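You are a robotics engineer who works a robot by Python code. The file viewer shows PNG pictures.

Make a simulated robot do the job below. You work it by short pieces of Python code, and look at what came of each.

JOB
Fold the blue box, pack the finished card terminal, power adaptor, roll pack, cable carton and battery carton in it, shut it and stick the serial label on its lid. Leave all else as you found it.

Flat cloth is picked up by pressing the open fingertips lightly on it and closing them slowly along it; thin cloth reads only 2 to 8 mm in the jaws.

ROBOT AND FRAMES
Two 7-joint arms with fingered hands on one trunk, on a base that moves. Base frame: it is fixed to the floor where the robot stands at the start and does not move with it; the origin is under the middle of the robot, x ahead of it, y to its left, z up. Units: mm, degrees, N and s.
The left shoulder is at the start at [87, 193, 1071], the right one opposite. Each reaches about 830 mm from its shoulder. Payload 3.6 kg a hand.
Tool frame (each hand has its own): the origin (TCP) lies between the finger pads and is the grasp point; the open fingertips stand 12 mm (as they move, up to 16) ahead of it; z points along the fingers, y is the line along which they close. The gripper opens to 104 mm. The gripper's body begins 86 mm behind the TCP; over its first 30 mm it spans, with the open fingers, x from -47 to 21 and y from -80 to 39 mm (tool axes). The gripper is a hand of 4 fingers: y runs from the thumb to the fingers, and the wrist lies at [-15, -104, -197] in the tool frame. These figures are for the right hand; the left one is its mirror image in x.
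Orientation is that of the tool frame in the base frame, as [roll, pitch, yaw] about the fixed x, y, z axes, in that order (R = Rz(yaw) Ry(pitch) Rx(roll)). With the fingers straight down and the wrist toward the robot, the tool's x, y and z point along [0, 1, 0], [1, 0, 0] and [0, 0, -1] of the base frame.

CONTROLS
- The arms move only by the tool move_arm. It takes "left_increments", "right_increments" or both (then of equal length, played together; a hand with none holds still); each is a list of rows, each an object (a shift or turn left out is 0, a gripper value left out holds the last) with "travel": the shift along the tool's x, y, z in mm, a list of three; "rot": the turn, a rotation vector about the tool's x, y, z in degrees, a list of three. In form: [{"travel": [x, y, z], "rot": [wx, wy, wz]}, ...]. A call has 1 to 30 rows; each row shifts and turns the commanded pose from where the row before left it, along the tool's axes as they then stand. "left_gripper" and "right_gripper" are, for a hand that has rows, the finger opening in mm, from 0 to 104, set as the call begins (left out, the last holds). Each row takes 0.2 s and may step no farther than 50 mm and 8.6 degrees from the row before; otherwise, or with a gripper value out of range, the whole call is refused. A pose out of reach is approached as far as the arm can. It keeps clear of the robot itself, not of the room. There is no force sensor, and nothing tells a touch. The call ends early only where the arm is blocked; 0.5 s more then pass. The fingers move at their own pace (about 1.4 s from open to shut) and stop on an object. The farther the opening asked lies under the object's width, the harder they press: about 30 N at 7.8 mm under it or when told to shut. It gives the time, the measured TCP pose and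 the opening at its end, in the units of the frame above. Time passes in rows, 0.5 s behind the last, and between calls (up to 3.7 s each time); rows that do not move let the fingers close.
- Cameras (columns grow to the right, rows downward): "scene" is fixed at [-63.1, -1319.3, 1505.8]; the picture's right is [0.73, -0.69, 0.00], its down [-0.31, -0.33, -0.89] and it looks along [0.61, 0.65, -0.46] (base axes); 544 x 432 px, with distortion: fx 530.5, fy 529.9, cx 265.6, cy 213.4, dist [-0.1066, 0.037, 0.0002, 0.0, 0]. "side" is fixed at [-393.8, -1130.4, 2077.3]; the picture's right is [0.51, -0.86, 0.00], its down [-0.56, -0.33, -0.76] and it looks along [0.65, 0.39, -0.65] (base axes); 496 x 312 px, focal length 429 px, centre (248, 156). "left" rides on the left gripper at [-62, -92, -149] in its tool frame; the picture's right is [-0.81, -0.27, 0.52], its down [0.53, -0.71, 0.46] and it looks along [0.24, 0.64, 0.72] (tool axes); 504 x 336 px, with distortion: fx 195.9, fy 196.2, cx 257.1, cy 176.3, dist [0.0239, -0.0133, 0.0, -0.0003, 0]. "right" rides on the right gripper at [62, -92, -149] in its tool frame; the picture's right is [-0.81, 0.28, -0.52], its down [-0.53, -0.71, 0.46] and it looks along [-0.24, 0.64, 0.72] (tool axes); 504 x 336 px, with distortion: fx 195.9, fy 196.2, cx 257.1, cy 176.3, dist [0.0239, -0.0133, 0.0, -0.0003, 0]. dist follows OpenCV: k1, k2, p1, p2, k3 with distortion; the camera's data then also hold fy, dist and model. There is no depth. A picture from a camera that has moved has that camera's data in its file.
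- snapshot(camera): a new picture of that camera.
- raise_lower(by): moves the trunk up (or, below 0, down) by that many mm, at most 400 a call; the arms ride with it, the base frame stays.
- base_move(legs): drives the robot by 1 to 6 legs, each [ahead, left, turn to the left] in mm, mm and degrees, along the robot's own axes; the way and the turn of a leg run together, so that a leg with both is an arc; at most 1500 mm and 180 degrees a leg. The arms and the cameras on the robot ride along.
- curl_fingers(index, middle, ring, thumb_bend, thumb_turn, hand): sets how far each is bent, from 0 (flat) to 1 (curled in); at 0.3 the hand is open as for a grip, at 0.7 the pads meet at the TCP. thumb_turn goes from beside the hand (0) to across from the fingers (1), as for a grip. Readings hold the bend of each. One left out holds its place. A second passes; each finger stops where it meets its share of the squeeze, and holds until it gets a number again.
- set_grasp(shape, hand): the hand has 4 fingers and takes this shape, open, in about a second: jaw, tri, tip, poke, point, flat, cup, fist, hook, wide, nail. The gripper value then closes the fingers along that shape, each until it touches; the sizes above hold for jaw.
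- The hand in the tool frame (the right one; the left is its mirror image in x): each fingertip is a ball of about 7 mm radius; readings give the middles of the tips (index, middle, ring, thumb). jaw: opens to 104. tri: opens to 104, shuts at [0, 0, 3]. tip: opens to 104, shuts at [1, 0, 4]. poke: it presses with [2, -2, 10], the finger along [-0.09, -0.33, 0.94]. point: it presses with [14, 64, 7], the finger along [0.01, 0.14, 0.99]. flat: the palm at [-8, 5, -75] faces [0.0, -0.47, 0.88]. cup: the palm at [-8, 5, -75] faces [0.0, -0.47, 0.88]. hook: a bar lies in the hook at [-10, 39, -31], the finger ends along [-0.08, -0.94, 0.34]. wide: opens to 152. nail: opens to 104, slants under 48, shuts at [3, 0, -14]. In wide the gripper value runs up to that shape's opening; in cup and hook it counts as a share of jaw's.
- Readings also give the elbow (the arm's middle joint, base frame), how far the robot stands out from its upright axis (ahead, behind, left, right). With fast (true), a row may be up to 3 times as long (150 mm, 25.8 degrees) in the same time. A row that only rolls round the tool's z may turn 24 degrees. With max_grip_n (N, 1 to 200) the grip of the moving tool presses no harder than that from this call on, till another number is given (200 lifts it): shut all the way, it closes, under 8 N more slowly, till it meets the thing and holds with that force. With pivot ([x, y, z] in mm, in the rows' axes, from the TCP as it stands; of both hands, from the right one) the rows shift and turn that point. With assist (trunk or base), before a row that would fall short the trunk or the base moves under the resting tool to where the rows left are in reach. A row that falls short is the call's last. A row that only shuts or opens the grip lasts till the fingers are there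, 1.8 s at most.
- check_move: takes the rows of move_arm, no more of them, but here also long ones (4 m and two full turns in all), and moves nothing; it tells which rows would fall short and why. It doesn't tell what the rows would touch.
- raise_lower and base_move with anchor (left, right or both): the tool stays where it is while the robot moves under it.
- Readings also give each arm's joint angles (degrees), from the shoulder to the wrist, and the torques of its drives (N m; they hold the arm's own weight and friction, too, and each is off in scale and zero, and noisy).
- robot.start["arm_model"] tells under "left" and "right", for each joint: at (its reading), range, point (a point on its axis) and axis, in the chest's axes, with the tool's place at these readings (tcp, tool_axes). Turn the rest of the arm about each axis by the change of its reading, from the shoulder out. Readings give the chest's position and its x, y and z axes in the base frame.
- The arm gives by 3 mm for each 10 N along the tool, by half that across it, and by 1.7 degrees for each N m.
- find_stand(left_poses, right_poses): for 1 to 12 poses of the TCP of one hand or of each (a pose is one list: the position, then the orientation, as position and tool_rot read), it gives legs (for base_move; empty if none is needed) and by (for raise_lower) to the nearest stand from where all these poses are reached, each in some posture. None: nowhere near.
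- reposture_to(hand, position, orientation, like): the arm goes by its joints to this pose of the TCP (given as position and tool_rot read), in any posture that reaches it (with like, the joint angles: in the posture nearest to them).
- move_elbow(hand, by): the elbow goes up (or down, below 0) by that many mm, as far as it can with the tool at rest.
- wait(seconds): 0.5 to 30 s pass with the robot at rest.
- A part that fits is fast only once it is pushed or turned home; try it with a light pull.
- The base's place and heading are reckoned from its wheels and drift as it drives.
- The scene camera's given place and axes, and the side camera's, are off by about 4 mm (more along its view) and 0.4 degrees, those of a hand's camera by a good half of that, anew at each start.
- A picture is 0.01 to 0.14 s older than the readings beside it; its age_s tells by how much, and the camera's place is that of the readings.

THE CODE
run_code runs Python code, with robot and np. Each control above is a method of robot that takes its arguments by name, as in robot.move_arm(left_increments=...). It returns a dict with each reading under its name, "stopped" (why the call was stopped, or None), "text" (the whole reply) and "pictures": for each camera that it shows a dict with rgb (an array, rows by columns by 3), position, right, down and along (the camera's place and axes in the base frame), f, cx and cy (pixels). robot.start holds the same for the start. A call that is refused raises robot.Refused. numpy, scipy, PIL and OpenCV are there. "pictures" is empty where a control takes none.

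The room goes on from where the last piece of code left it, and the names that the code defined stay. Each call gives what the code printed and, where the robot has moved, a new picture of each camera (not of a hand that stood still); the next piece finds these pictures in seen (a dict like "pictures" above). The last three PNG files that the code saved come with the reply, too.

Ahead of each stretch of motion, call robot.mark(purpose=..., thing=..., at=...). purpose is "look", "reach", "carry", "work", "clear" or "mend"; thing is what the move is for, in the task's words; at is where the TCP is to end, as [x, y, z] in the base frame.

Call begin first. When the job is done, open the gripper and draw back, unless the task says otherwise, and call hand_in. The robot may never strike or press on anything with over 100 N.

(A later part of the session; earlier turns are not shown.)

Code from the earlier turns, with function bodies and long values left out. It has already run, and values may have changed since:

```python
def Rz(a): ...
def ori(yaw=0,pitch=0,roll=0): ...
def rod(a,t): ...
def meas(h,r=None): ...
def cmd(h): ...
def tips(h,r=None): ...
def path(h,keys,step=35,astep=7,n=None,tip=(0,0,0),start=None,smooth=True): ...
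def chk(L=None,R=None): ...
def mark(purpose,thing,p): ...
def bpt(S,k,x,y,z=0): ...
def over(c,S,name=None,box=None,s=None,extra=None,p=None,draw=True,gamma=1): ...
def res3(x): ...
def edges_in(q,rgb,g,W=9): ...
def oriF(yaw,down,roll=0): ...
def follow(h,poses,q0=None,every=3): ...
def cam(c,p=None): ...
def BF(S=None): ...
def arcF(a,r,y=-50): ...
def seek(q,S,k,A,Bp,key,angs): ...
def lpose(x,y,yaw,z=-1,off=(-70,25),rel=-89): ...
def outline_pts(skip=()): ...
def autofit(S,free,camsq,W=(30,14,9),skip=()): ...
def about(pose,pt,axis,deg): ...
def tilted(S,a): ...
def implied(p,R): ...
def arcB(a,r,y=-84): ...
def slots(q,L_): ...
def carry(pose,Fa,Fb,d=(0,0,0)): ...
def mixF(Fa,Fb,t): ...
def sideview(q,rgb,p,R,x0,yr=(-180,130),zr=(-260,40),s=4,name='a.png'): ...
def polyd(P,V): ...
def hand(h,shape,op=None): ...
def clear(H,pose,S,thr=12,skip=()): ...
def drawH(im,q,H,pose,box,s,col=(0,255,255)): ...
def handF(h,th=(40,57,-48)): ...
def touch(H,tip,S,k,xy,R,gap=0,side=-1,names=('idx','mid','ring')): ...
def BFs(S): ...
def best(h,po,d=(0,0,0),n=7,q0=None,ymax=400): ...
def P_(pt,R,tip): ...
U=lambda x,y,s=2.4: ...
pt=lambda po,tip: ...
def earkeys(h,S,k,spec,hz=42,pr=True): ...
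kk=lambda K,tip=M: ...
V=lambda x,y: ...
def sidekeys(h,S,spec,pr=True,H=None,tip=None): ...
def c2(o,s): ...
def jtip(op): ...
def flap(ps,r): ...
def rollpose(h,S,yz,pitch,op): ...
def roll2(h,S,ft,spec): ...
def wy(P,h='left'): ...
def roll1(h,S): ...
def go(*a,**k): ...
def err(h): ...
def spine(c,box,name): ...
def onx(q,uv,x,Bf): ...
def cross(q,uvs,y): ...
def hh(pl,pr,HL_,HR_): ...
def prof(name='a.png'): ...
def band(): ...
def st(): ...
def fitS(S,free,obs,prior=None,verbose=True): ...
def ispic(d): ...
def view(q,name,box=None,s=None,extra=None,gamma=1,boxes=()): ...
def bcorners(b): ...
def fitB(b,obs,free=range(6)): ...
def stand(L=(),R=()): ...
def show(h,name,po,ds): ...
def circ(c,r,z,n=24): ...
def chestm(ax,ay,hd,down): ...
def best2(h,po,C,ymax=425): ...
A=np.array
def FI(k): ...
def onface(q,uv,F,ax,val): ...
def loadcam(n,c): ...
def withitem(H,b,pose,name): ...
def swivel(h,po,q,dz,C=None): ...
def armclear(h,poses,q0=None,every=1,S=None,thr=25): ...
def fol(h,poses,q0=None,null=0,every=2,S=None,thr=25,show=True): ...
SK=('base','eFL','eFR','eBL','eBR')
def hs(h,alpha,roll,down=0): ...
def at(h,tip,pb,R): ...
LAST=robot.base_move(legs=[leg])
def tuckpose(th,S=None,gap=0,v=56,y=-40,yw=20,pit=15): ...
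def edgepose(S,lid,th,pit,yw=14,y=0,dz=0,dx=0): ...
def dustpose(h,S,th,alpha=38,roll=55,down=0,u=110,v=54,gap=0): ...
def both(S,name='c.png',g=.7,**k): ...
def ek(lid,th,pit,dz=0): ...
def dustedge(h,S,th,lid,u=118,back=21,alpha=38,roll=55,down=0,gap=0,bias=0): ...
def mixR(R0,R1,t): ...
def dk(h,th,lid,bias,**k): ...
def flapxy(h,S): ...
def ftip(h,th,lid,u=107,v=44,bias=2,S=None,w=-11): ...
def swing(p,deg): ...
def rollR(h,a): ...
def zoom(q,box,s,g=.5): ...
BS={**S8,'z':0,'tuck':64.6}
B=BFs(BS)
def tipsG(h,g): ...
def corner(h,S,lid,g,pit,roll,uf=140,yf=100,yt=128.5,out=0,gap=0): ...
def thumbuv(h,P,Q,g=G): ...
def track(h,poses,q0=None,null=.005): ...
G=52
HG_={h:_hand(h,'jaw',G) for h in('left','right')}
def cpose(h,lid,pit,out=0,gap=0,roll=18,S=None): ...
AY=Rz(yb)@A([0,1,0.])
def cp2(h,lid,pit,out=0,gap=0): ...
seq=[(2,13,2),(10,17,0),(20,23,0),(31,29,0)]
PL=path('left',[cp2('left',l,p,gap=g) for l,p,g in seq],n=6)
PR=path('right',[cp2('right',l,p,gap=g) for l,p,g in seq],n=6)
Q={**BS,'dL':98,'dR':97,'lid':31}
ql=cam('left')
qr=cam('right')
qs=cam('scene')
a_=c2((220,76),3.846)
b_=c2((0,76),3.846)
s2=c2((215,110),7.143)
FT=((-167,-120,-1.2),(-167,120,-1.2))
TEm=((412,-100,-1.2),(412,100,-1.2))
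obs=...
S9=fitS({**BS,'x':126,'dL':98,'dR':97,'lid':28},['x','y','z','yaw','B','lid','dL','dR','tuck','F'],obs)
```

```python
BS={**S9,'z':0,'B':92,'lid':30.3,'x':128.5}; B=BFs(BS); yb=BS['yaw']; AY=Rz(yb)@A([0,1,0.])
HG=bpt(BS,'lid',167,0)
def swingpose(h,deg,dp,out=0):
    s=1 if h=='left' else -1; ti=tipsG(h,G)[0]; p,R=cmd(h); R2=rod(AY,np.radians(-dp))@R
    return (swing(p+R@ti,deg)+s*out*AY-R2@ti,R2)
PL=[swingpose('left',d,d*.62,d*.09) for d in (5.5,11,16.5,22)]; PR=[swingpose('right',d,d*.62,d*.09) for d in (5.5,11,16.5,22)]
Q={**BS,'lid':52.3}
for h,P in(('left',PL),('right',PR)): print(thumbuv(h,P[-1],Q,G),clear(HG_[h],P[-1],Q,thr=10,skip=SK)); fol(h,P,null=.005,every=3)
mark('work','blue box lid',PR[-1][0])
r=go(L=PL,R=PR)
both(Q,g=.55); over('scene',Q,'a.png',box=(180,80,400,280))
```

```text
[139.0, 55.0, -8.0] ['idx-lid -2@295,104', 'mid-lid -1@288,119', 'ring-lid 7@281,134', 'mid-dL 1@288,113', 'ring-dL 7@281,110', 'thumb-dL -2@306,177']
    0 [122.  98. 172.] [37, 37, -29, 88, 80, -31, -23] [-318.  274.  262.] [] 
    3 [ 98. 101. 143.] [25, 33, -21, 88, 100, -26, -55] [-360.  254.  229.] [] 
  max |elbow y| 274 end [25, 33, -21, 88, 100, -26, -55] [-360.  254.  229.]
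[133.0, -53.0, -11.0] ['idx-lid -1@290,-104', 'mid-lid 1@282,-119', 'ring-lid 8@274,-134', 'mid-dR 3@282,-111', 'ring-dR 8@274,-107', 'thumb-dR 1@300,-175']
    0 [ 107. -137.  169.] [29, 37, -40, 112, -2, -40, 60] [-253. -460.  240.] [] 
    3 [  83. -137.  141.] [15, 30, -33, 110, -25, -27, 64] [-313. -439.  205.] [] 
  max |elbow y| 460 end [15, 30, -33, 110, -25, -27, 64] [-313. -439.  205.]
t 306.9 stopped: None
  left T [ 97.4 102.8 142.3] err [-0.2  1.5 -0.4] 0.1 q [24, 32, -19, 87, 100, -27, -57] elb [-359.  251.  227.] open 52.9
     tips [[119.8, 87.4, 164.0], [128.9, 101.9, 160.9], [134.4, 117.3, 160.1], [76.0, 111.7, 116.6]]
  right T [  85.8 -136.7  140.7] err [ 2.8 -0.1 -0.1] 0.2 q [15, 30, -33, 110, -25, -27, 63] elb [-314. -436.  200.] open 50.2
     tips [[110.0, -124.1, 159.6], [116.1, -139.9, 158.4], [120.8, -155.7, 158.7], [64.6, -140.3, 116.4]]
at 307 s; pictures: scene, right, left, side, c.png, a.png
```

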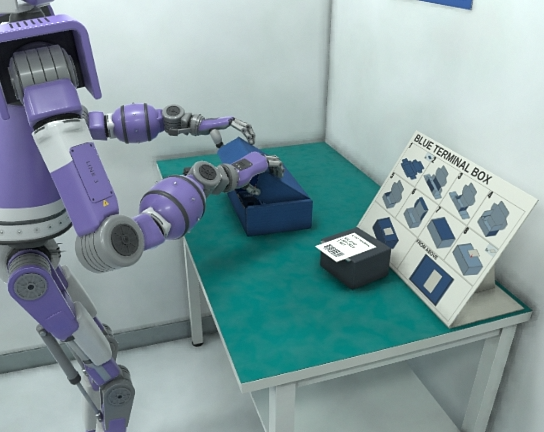

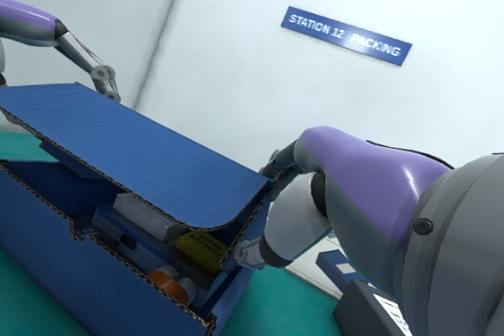

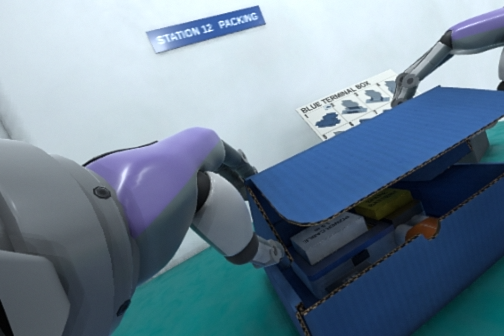

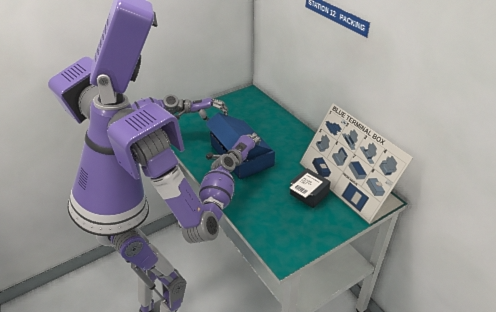

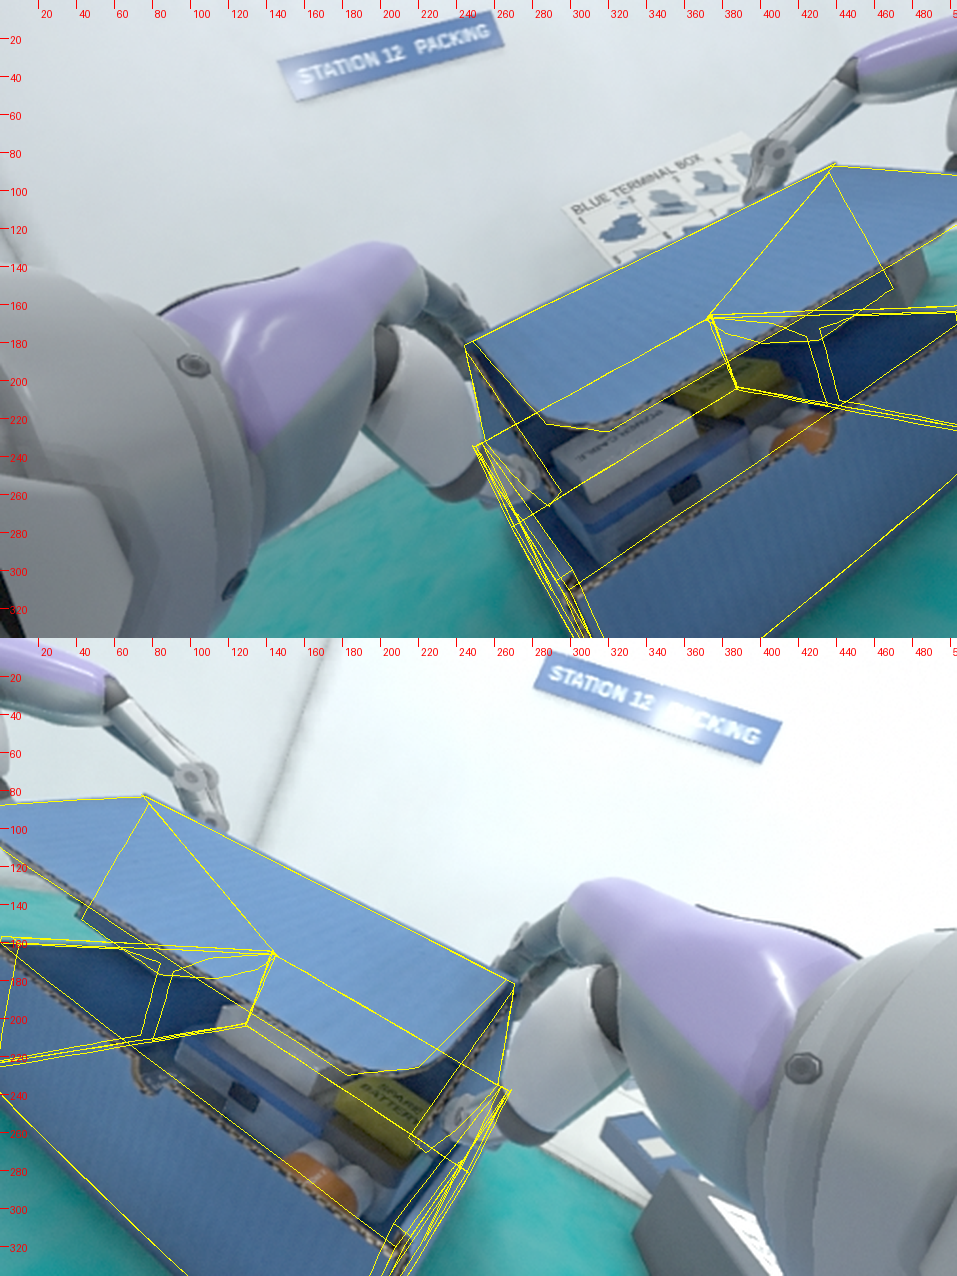

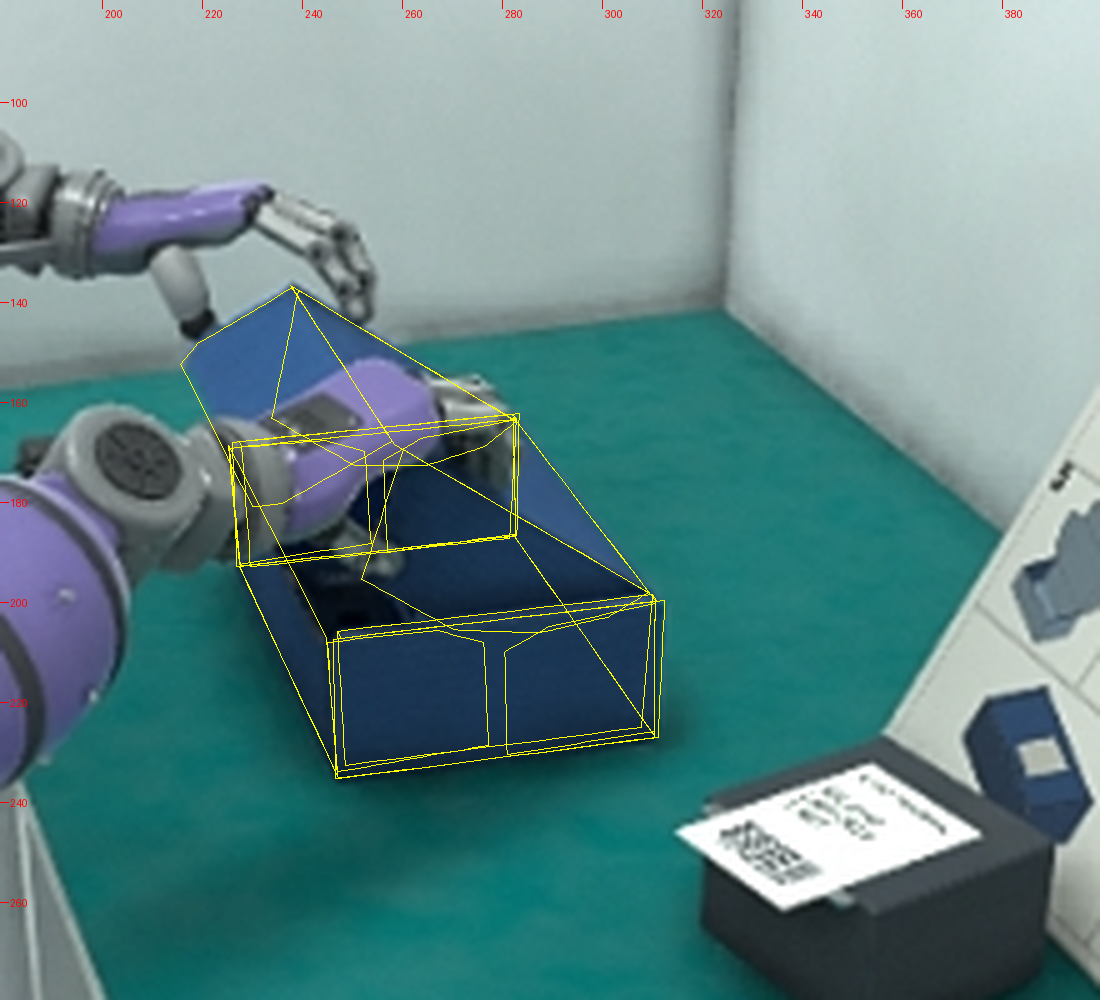

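```python
BS={**BS,'lid':52.3,'dL':90,'dR':90,'x':127.5}; B=BFs(BS)
THL=tipsG('left',G)[1]; MIDR=A([-11,7.5+G/2,6.5])
def lpress(lid,u=72,y=8,yw=-48,pit=8,roll=-6,gap=0,S=None):
    Q=dict(S or BS); Q['lid']=lid; R=ori(yb+yw,pit,roll); return (bpt(Q,'lid',167+u,y,-9.5-gap)-R@THL,R)
def rtuck(lid,th,v,y=4,yw=10,pit=55,gap=0,S=None):
    Q=dict(S or BS); Q['lid']=lid; Q['tuck']=th; R=ori(yb+yw,pit); return (bpt(Q,'tuck',335.5+v,y,-9.5-gap)-R@MIDR,R)
for yw in(-35,-50):
    PP=[lpress(l,yw=yw) for l in(52.3,62,75,89)]
    q,m,e_,ym,q6=track('left',path('left',[PP[0]])); q1,m1,e1,y1,q61=track('left',PP,q0=q); print('L',yw,np.round(q).astype(int).tolist(),np.round(q1).astype(int).tolist(),round(min(m,m1)),q6,q61)
    for l,P in zip((52.3,62,75,89),PP): print('    ',clear(HG_['left'],P,{**BS,'lid':l,'tuck':62 if l<55 else 100},thr=22,skip=SK))
seqT=[(52.3,62,56),(54,80,53),(57,98,50),(60,106,48),(68,104,46)]
for yw,pit in((6,50),(15,50),(25,50),(15,38)):
    PP=[rtuck(*s,yw=yw,pit=pit) for s in seqT]
    q,m,e_,ym,q6=track('right',path('right',[PP[0]])); print('R',yw,pit,np.round(q).astype(int).tolist(),round(m),q6); fol('right',PP,q0=q,null=.005,every=4)
    for s,P in zip(seqT,PP): print('    ',clear(HG_['right'],P,{**BS,'lid':s[0],'tuck':s[1]},thr=12,skip=SK),hh(lpress(s[0]),P,HG_['left'],HG_['right']))
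```

```text
L -35 [67, 13, -51, 54, 69, -52, -23] [62, 14, -52, 56, 68, -48, -24] 36 (-52, -25) (-52, -48)
     ['thumb-lid -0@239,8']
     ['thumb-lid -1@239,8']
     ['ring-B 22@198,-7', 'idx-lid 20@191,-34', 'mid-lid 20@181,-20', 'ring-lid 21@171,-7', 'thumb-lid -0@239,8']
     ['idx-B 19@185,-34', 'mid-B 10@183,-20', 'ring-B 5@181,-7', 'idx-lid 8@187,-34', 'mid-lid 6@178,-20', 'ring-lid 4@168,-7', 'thumb-lid -0@239,8']
L -50 [72, 7, -50, 39, 82, -59, -49] [66, 9, -50, 43, 82, -56, -50] 30 (-59, -28) (-59, -56)
     ['thumb-lid -0@239,8']
     ['thumb-lid -1@239,8']
     ['idx-lid 17@203,-46', 'mid-lid 18@190,-35', 'ring-lid 19@177,-24', 'thumb-lid -0@239,8']
     ['mid-B 17@183,-35', 'ring-B 7@181,-24', 'idx-lid 8@200,-46', 'mid-lid 6@187,-35', 'ring-lid 4@174,-24', 'thumb-lid -0@239,8']
R 6 50 [1, -10, -42, 98, -92, -47, 76] 13 (-47, -32)
    0 [ -6.   4. 141.] [1, -10, -42, 98, -92, -47, 76] [-416. -231.  176.] [] 
    4 [13.  2. 72.] [7, -7, -43, 82, -97, -50, 94] [-381. -241.  172.] [] 
  max |elbow y| 241 end [7, -7, -43, 82, -97, -50, 94] [-381. -241.  172.]
     ['idx-tuck 0@393,21', 'mid-tuck -1@391,4', 'ring-tuck -1@390,-13'] cam-idx 80
     ['idx-tuck 1@390,21', 'mid-tuck -1@388,4', 'ring-tuck -2@387,-13'] cam-idx 90
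     ['idx-tuck 1@386,21', 'mid-tuck -1@386,4', 'ring-tuck -2@385,-13'] cam-idx 98
     ['idx-tuck 1@384,21', 'mid-tuck -1@384,4', 'ring-tuck -2@383,-13'] thumb-mid 93
     ['idx-F 4@-180,21', 'mid-F 4@-180,4', 'ring-F 5@-180,-13', 'idx-tuck 1@382,21', 'mid-tuck -1@382,4', 'ring-tuck -2@381,-13'] thumb-mid 94
R 15 50 [-1, -5, -40, 104, -83, -37, 71] 18 (-37, -30)
    0 [ -7.  -1. 141.] [0, -5, -40, 104, -83, -37, 71] [-420. -262.  171.] [] 
    4 [11. -2. 72.] [6, -2, -41, 88, -94, -39, 93] [-386. -272.  167.] [] 
  max |elbow y| 272 end [6, -2, -41, 88, -94, -39, 93] [-386. -272.  167.]
     ['idx-tuck 1@395,20', 'mid-tuck -1@391,4', 'ring-tuck -2@388,-12'] cam-idx 82
     ['idx-tuck 3@392,20', 'mid-tuck -1@388,4', 'ring-tuck -4@385,-12'] cam-idx 91
     ['idx-tuck 4@387,20', 'mid-tuck -1@386,4', 'ring-tuck -5@384,-12'] thumb-ring 97
     ['idx-tuck 4@384,20', 'mid-tuck -1@384,4', 'ring-tuck -5@383,-12'] thumb-ring 91
     ['idx-F 4@-180,20', 'mid-F 4@-180,4', 'ring-F 6@-180,-12', 'idx-tuck 4@382,20', 'mid-tuck -1@382,4', 'ring-tuck -5@381,-12'] thumb-ring 92
R 25 50 [0, 2, -38, 109, -68, -28, 62] 25 (-30, -28)
    0 [ -8.  -6. 141.] [0, 2, -38, 109, -68, -28, 62] [-411. -300.  167.] [] 
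    4 [11. -7. 72.] [3, 1, -36, 93, -94, -23, 92] [-396. -294.  166.] [] 
  max |elbow y| 300 end [3, 1, -36, 93, -94, -23, 92] [-396. -294.  166.]
     ['idx-tuck 3@398,19', 'mid-tuck -1@391,4', 'ring-tuck -4@385,-11'] cam-idx 84
     ['idx-tuck 5@393,19', 'mid-tuck -1@388,4', 'ring-tuck -6@384,-11'] cam-idx 93
     ['idx-tuck 6@388,19', 'mid-tuck -1@386,4', 'ring-tuck -7@383,-11'] thumb-ring 94
     ['idx-tuck 7@385,19', 'mid-tuck -1@384,4', 'ring-tuck -8@382,-11'] thumb-ring 88
     ['idx-F 5@-180,19', 'mid-F 4@-180,4', 'ring-F 7@-179,-11', 'idx-tuck 7@382,19', 'mid-tuck -1@382,4', 'ring-tuck -8@381,-11'] thumb-ring 89
R 15 38 [9, 1, -48, 111, -55, -57, 53] 24 (-57, -34)
    0 [-11.  -1. 147.] [9, 1, -48, 111, -55, -57, 53] [-368. -283.  167.] [] 
    4 [ 7. -3. 78.] [10, 2, -46, 97, -62, -49, 67] [-360. -288.  167.] [] 
  max |elbow y| 288 end [10, 2, -46, 97, -62, -49, 67] [-360. -288.  167.]
     ['idx-tuck 1@395,20', 'mid-tuck -1@391,4', 'ring-tuck -2@388,-12'] cam-idx 74
     ['idx-tuck 3@392,20', 'mid-tuck -1@389,4', 'ring-tuck -4@385,-12'] cam-idx 84
     ['idx-tuck 4@387,20', 'mid-tuck -1@386,4', 'ring-tuck -5@384,-12'] cam-idx 89
     ['idx-tuck 4@384,20', 'mid-tuck -1@384,4', 'ring-tuck -5@383,-12'] thumb-ring 91
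     ['idx-F 4@-180,20', 'mid-F 4@-180,4', 'ring-F 6@-180,-12', 'idx-tuck 4@382,20', 'mid-tuck -1@382,4', 'ring-tuck -5@381,-12'] thumb-ring 92
at 307 s; pictures: none, as the robot has not moved
```

```python
RT=ori(yb+26,38); TIR=tipsG('right',G)[0]; RGR=A([-28,7.5+G/2+.5,3.])
def rtuck(lid,th,v,y=-2,gap=0,S=None,R=None):
    Q=dict(S or BS); Q['lid']=lid; Q['tuck']=th; R=RT if R is None else R; return (bpt(Q,'tuck',335.5+v,y,-9.5-gap)-R@RGR,R)
def lpress(lid,u=74,y=2,yw=-36,pit=10,roll=-4,gap=0,S=None):
    Q=dict(S or BS); Q['lid']=lid; R=ori(yb+yw,pit,roll); return (bpt(Q,'lid',167+u,y,-9.5-gap)-R@THL,R)
LP0=lpress(52.3,gap=-1); R0=cmd('left')[1]; th0=cmd('left')[0]+R0@THL; print(np.round(B.l(th0)),np.round(B.l(LP0[0]+LP0[1]@THL)))
PL=path('left',[(B.w([-52,138,140]),mixR(R0,LP0[1],.15)),(B.w([-12,122,176]),mixR(R0,LP0[1],.45)),(B.w([24,45,160]),mixR(R0,LP0[1],.88)),(LP0[0]+LP0[1]@THL+A([4,3,7]),LP0[1]),(LP0[0]+LP0[1]@THL,LP0[1])],tip=THL,step=36)
RP0=rtuck(52.3,62,56,gap=10); R0=cmd('right')[1]; i0=cmd('right')[0]+R0@TIR; ie=RP0[0]+RP0[1]@TIR; print(np.round(B.l(i0)),np.round(B.l(ie)))
PR=path('right',[(B.w([-22,-117,190]),mixR(R0,RT,.1)),(B.w([-78,-112,203]),mixR(R0,RT,.4)),(B.w([-116,-60,190]),mixR(R0,RT,.8)),(ie,RT)],tip=TIR,step=36)
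for P in PL: print('L',np.round(B.l(P[0]+P[1]@THL)),clear(HG_['left'],P,BS,thr=9,skip=SK),hh(P,cmd('right'),HG_['left'],HG_['right']))
for P in PR: print('R',np.round(B.l(P[0]+P[1]@TIR)),clear(HG_['right'],P,BS,thr=9,skip=SK),hh(PL[-1],P,HG_['left'],HG_['right']))
fol('left',PL,null=.005,every=3); q=fol('right',PR,null=.005,every=3)
seqT=[(52.3,62,56),(54,80,53),(57,98,50),(60,106,48),(68,104,46)]
PP=[rtuck(*s) for s in seqT]; fol('right',PP,q0=q,null=.005)
for s,P in zip(seqT,PP): print('    ',clear(HG_['right'],P,{**BS,'lid':s[0],'tuck':s[1]},thr=12,skip=SK),hh(lpress(s[0]),P,HG_['left'],HG_['right']))
chk(L=PL,R=[cmd('right')]*len(PL)+PR+PP)
```

```text
[-61. 123. 116.] [ 29.   2. 131.]
[ -10. -104.  160.] [-125.   29.  168.]
L [-51. 138. 142.] ['thumb-dL 6@312,150'] idx-idx 204
L [-27. 131. 168.] ['thumb-lid 2@308,131', 'thumb-dL 1@308,115'] idx-idx 198
L [ -6. 116. 176.] [] idx-idx 184
L [  9.  88. 171.] [] idx-idx 158
L [ 21.  54. 163.] [] idx-idx 130
L [ 29.  23. 151.] [] idx-idx 108
L [ 29.   2. 131.] ['thumb-lid -1@241,2'] idx-idx 93
R [ -20. -117.  188.] ['thumb-dR 8@325,-158'] idx-idx 107
R [ -47. -117.  199.] [] cam-idx 112
R [ -79. -112.  203.] [] cam-idx 105
R [-102.  -92.  198.] [] cam-idx 91
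R [-116.  -62.  190.] [] cam-idx 74
R [-119.  -33.  183.] [] cam-idx 61
R [-122.   -3.  176.] [] cam-idx 57
R [-125.   29.  168.] ['ring-tuck 6@391,-1'] cam-ring 56
    0 [111. 113. 167.] [33, 39, -27, 88, 93, -29, -43] [-335.  280.  258.] [] 
    3 [169.  50. 188.] [59, 30, -44, 74, 76, -45, -24] [-228.  247.  310.] [] 
    6 [181. -41. 142.] [66, 14, -53, 59, 68, -49, -22] [-176.  170.  322.] [] 
  max |elbow y| 284 end [66, 14, -53, 59, 68, -49, -22] [-176.  170.  322.]
    0 [  72. -149.  170.] [15, 35, -33, 118, -21, -33, 62] [-312. -461.  218.] [] 
    3 [  -8. -118.  181.] [8, 32, -39, 132, -29, -48, 56] [-347. -451.  205.] [] 
    6 [-21. -29. 160.] [12, 16, -49, 122, -39, -54, 50] [-342. -361.  174.] [] 
    7 [-21.   3. 153.] [13, 10, -51, 117, -42, -54, 50] [-339. -330.  170.] [] 
  max |elbow y| 469 end [13, 10, -51, 117, -42, -54, 50] [-339. -330.  170.]
    0 [-17.   3. 144.] [14, 10, -51, 115, -43, -53, 51] [-338. -331.  170.] [] 
    2 [  2.   1. 106.] [14, 10, -49, 106, -46, -46, 58] [-335. -331.  170.] [] 
    4 [ 2.  1. 75.] [13, 10, -49, 100, -52, -41, 64] [-343. -327.  169.] [] 
  max |elbow y| 331 end [13, 10, -49, 100, -52, -41, 64] [-343. -327.  169.]
     ['idx-tuck 3@405,29', 'mid-tuck -1@398,14', 'ring-tuck -4@391,-1'] cam-ring 62
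     ['idx-tuck 7@400,29', 'mid-tuck 2@395,14', 'ring-tuck -4@390,-1'] cam-mid 70
     ['idx-tuck 11@394,29', 'mid-tuck 4@391,14', 'ring-tuck -3@388,-1'] cam-mid 75
     ['idx-tuck 12@389,29', 'mid-tuck 5@388,14', 'ring-tuck -3@386,-1'] cam-mid 78
     ['idx-F 5@-177,29', 'mid-F 1@-177,14', 'ring-F 2@-177,-1', 'mid-tuck 5@385,14', 'ring-tuck -2@384,-1'] cam-mid 88
check: every row is in reach
at 307 s; pictures: scene, side
```

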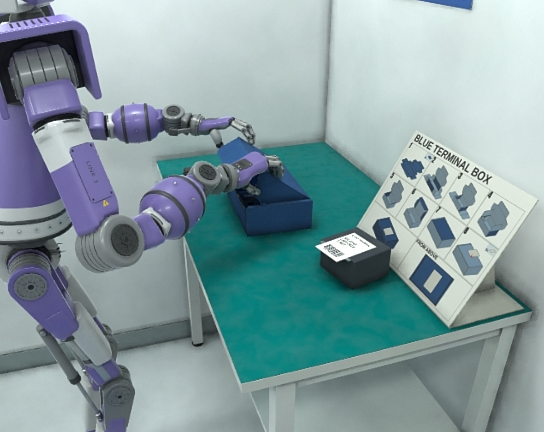

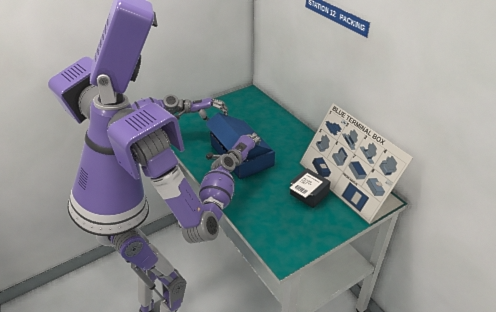

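```python
R0=cmd('left')[1]
PL=path('left',[(B.w([-50,142,144]),mixR(R0,LP0[1],.15)),(B.w([-8,128,180]),mixR(R0,LP0[1],.45)),(B.w([26,45,160]),mixR(R0,LP0[1],.88)),(LP0[0]+LP0[1]@THL+A([4,3,7]),LP0[1]),(LP0[0]+LP0[1]@THL,LP0[1])],tip=THL,step=34)
for P in PL[:4]: print('L',np.round(B.l(P[0]+P[1]@THL)),clear(HG_['left'],P,BS,thr=9,skip=SK))
RP0=rtuck(52.3,62,55,gap=13); R0=cmd('right')[1]; ie=RP0[0]+RP0[1]@TIR
PR=path('right',[(B.w([-22,-119,190]),mixR(R0,RT,.1)),(B.w([-78,-112,205]),mixR(R0,RT,.4)),(B.w([-116,-60,193]),mixR(R0,RT,.8)),(ie,RT)],tip=TIR,step=36)
mark('reach','blue box lid and tuck flap',PR[-1][0])
r=go(L=PL,R=[cmd('right')]*len(PL)+PR)
both(BS,g=.55); over('scene',BS,'a.png',box=(180,80,400,280))
```

```text
L [-53. 141. 140.] []
L [-33. 139. 164.] ['thumb-lid 8@310,139', 'thumb-dL 7@310,122']
L [ -9. 129. 180.] []
L [  4. 110. 178.] []
t 310.6 stopped: None
  left T [181.8 -41.  143.2] err [1.  0.2 1.4] 0.2 q [65, 13, -50, 58, 66, -51, -23] elb [-177.  164.  318.] open 52.8
     tips [[203.4, -66.7, 144.8], [215.5, -55.2, 144.7], [225.2, -42.2, 146.9], [155.7, -21.3, 134.8]]
  right T [-19.6   5.7 158.2] err [1.9 2.3 2.1] 0.3 q [14, 10, -52, 117, -42, -55, 50] elb [-336. -327.  168.] open 52.0
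     tips [[4.6, 21.5, 175.7], [10.9, 5.3, 175.7], [15.5, -10.2, 178.9], [-42.2, -3.2, 134.6]]
at 311 s; pictures: scene, right, left, side, c.png, a.png
```

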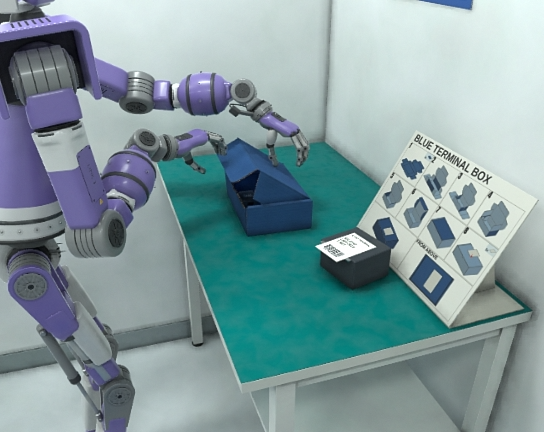

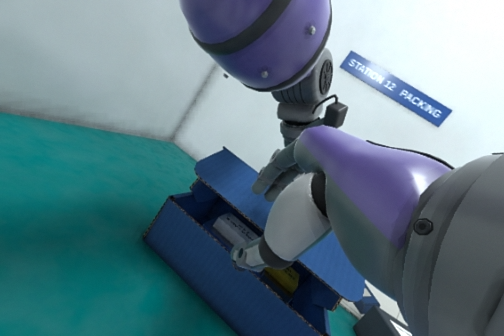

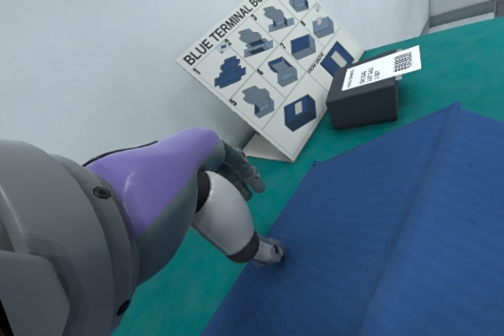

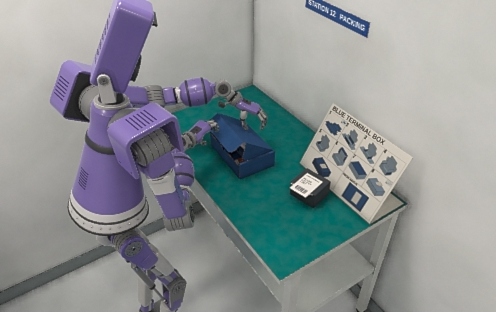

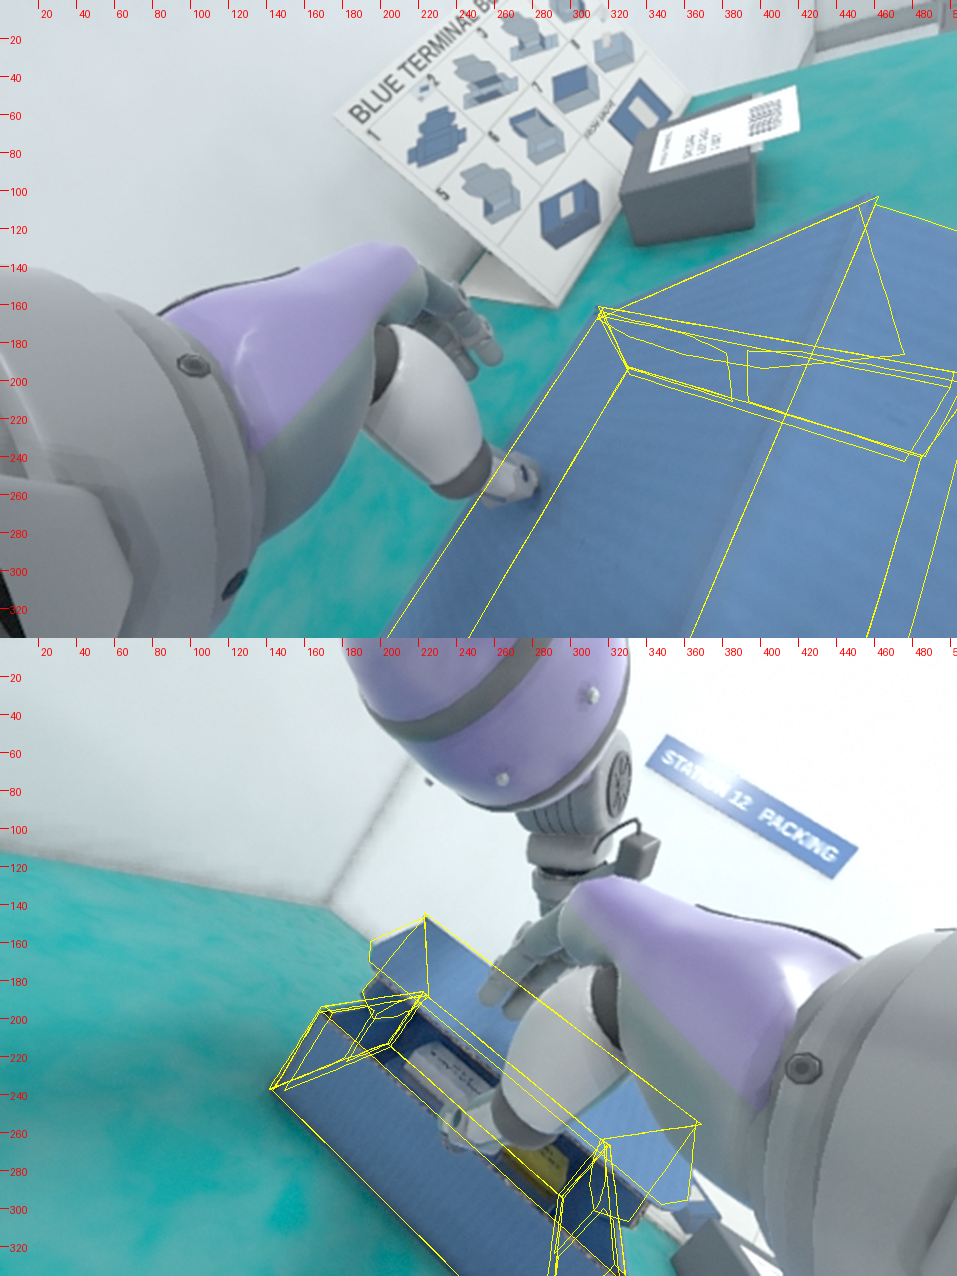

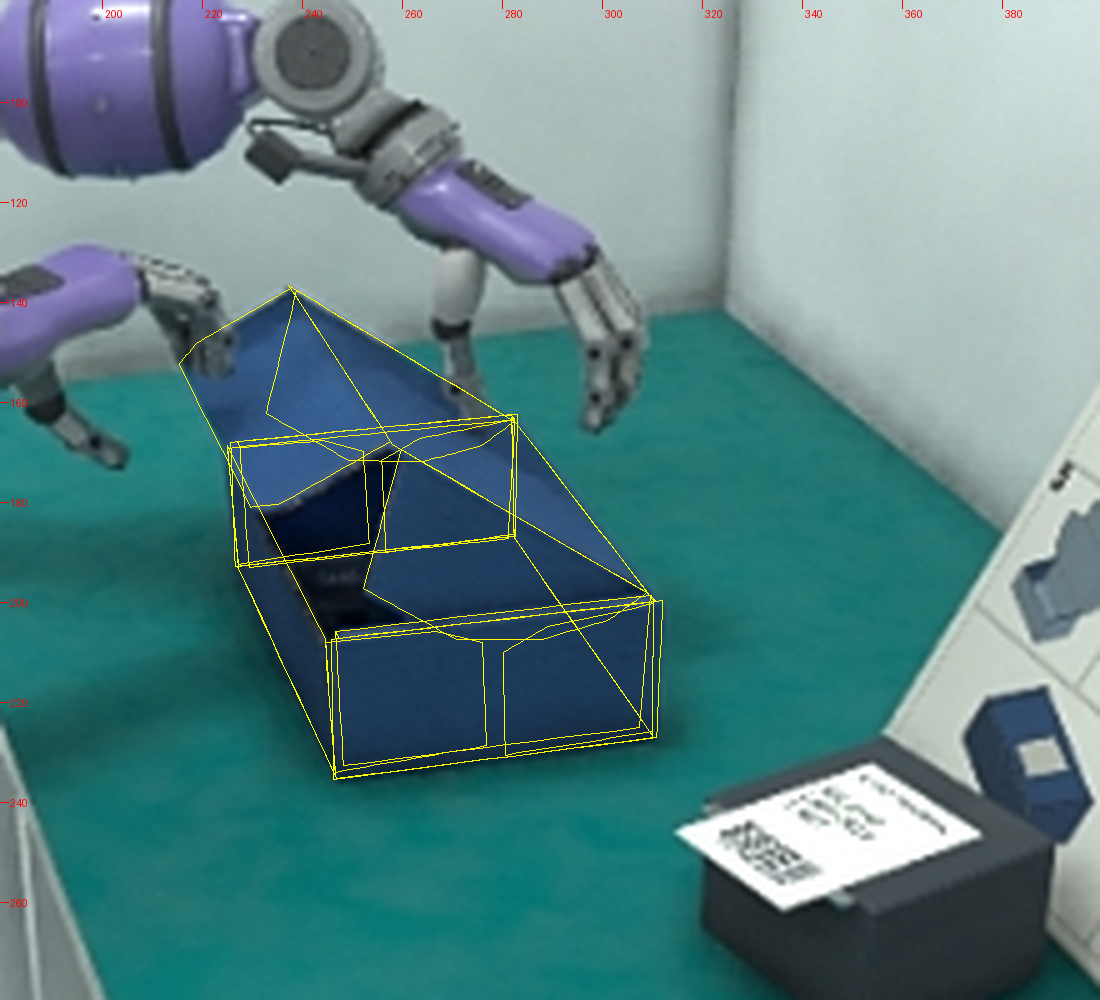

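```python
print(LAST['right_fingertips'],LAST['left_fingertips'])
RGR=A(LAST['right_fingertips'][2])
eR=A([-1,-1.5,-1.5]); eL=A([0,0,-2.])
def sh(P,d): return (P[0]+d,P[1])
seqT=[(52.3,62,55),(53.5,74,54),(55,86,52),(56.5,96,50),(58,105,48)]
PR=path('right',[sh(rtuck(*s),eR) for s in seqT],n=8)
PL=path('left',[sh(lpress(l),eL) for l in (52.6,55.5,58.8)],n=8)
for a,b in zip(PL,PR): print(np.round(B.l(a[0]+a[1]@THL)),np.round(B.l(b[0]+b[1]@RGR)))
mark('work','blue box tuck flap',PR[-1][0])
r=go(L=PL,R=PR)
Q={**BS,'lid':58,'tuck':104}
both(Q,g=.55); over('scene',Q,'a.png',box=(200,110,340,250),gamma=.6)
```

```text
[[6.2, 33.0, 3.7], [-11.1, 33.2, 3.7], [-27.2, 34.2, 0.4], [-0.3, -33.7, 3.5]] [[-5.3, 32.9, 4.5], [11.3, 34.6, 3.7], [27.3, 34.0, 0.2], [-1.7, -33.6, 2.8]]
[ 29.   2. 129.] [-111.   -3.  169.]
[ 29.   2. 128.] [-108.   -4.  162.]
[ 28.   2. 127.] [-106.   -4.  154.]
[ 27.   2. 127.] [-103.   -4.  146.]
[ 26.   2. 126.] [-100.   -4.  139.]
[ 25.   2. 125.] [-95.  -4. 132.]
[ 24.   2. 124.] [-90.  -4. 125.]
[ 24.   2. 123.] [-85.  -4. 119.]
t 312.7 stopped: None
  left T [176.1 -40.1 134.4] err [0.1 0.7 0.3] 0.1 q [64, 14, -50, 59, 66, -50, -23] elb [-179.  166.  313.] open 54.0
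     tips [[197.8, -65.8, 136.0], [209.8, -54.3, 135.9], [219.6, -41.2, 138.0], [150.5, -18.0, 125.9]]
  right T [  5.9   0.6 102.2] err [-1.8  1.4  3.6] 0.6 q [14, 10, -50, 105, -48, -45, 60] elb [-333. -331.  171.] open 52.4
     tips [[30.0, 16.3, 119.8], [36.3, 0.2, 119.9], [38.7, -15.7, 122.2], [-16.7, -8.2, 78.4]]
at 313 s; pictures: scene, right, left, side, c.png, a.png
```

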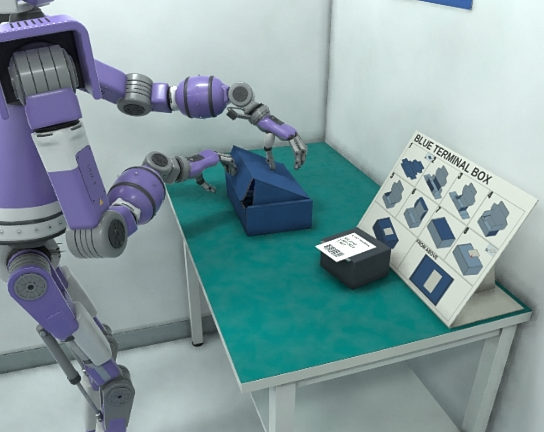

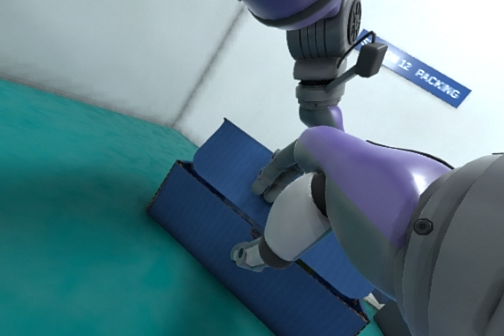

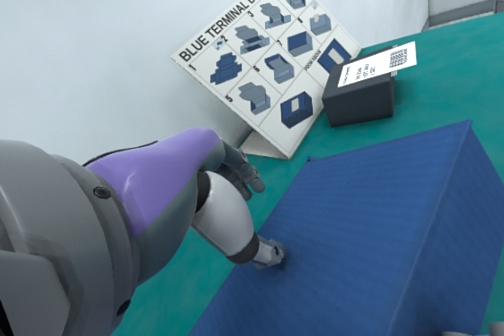

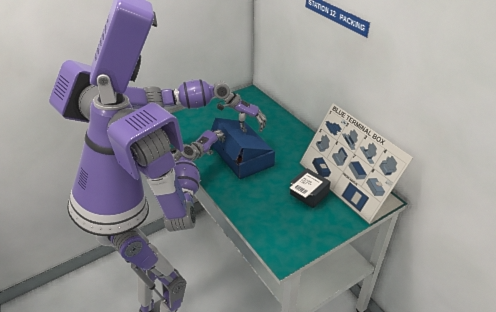

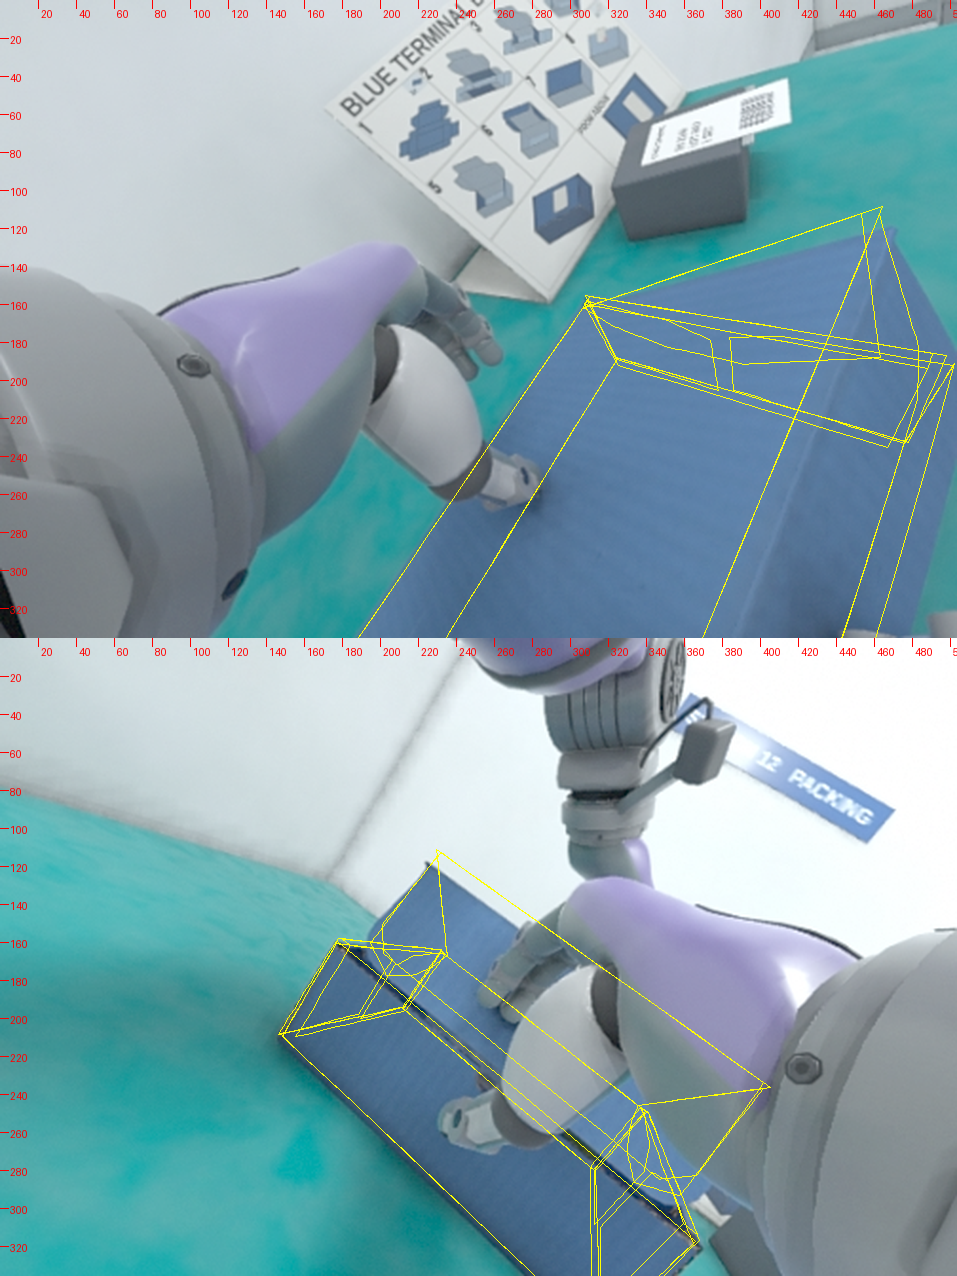

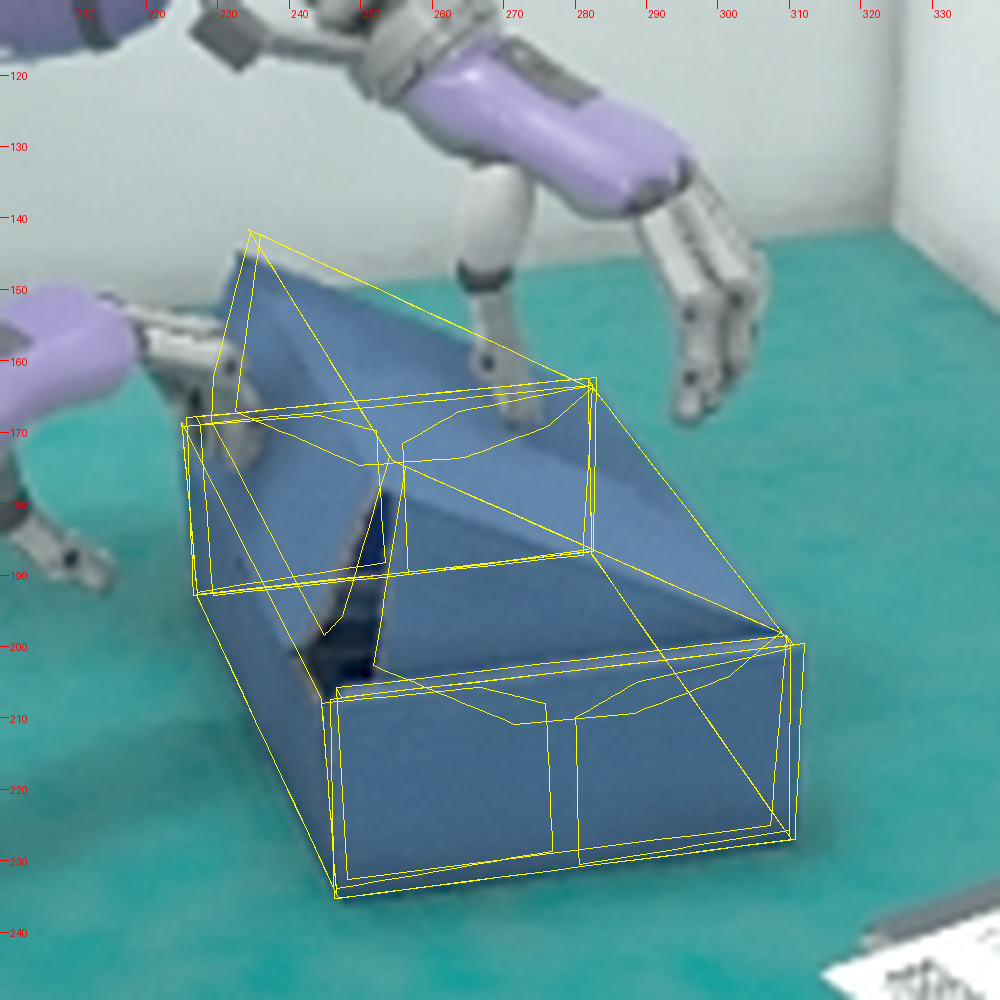

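```python
ql=cam('left'); qr=cam('right'); qs=cam('scene'); qd=cam('side')
over('right',None,'a.png',box=(135,105,400,336),gamma=.45)
over('scene',None,'b.png',box=(220,140,320,240),gamma=.55)
over('left',None,'c.png',gamma=.55)
```

```text
at 313 s; pictures: a.png, b.png, c.png
```

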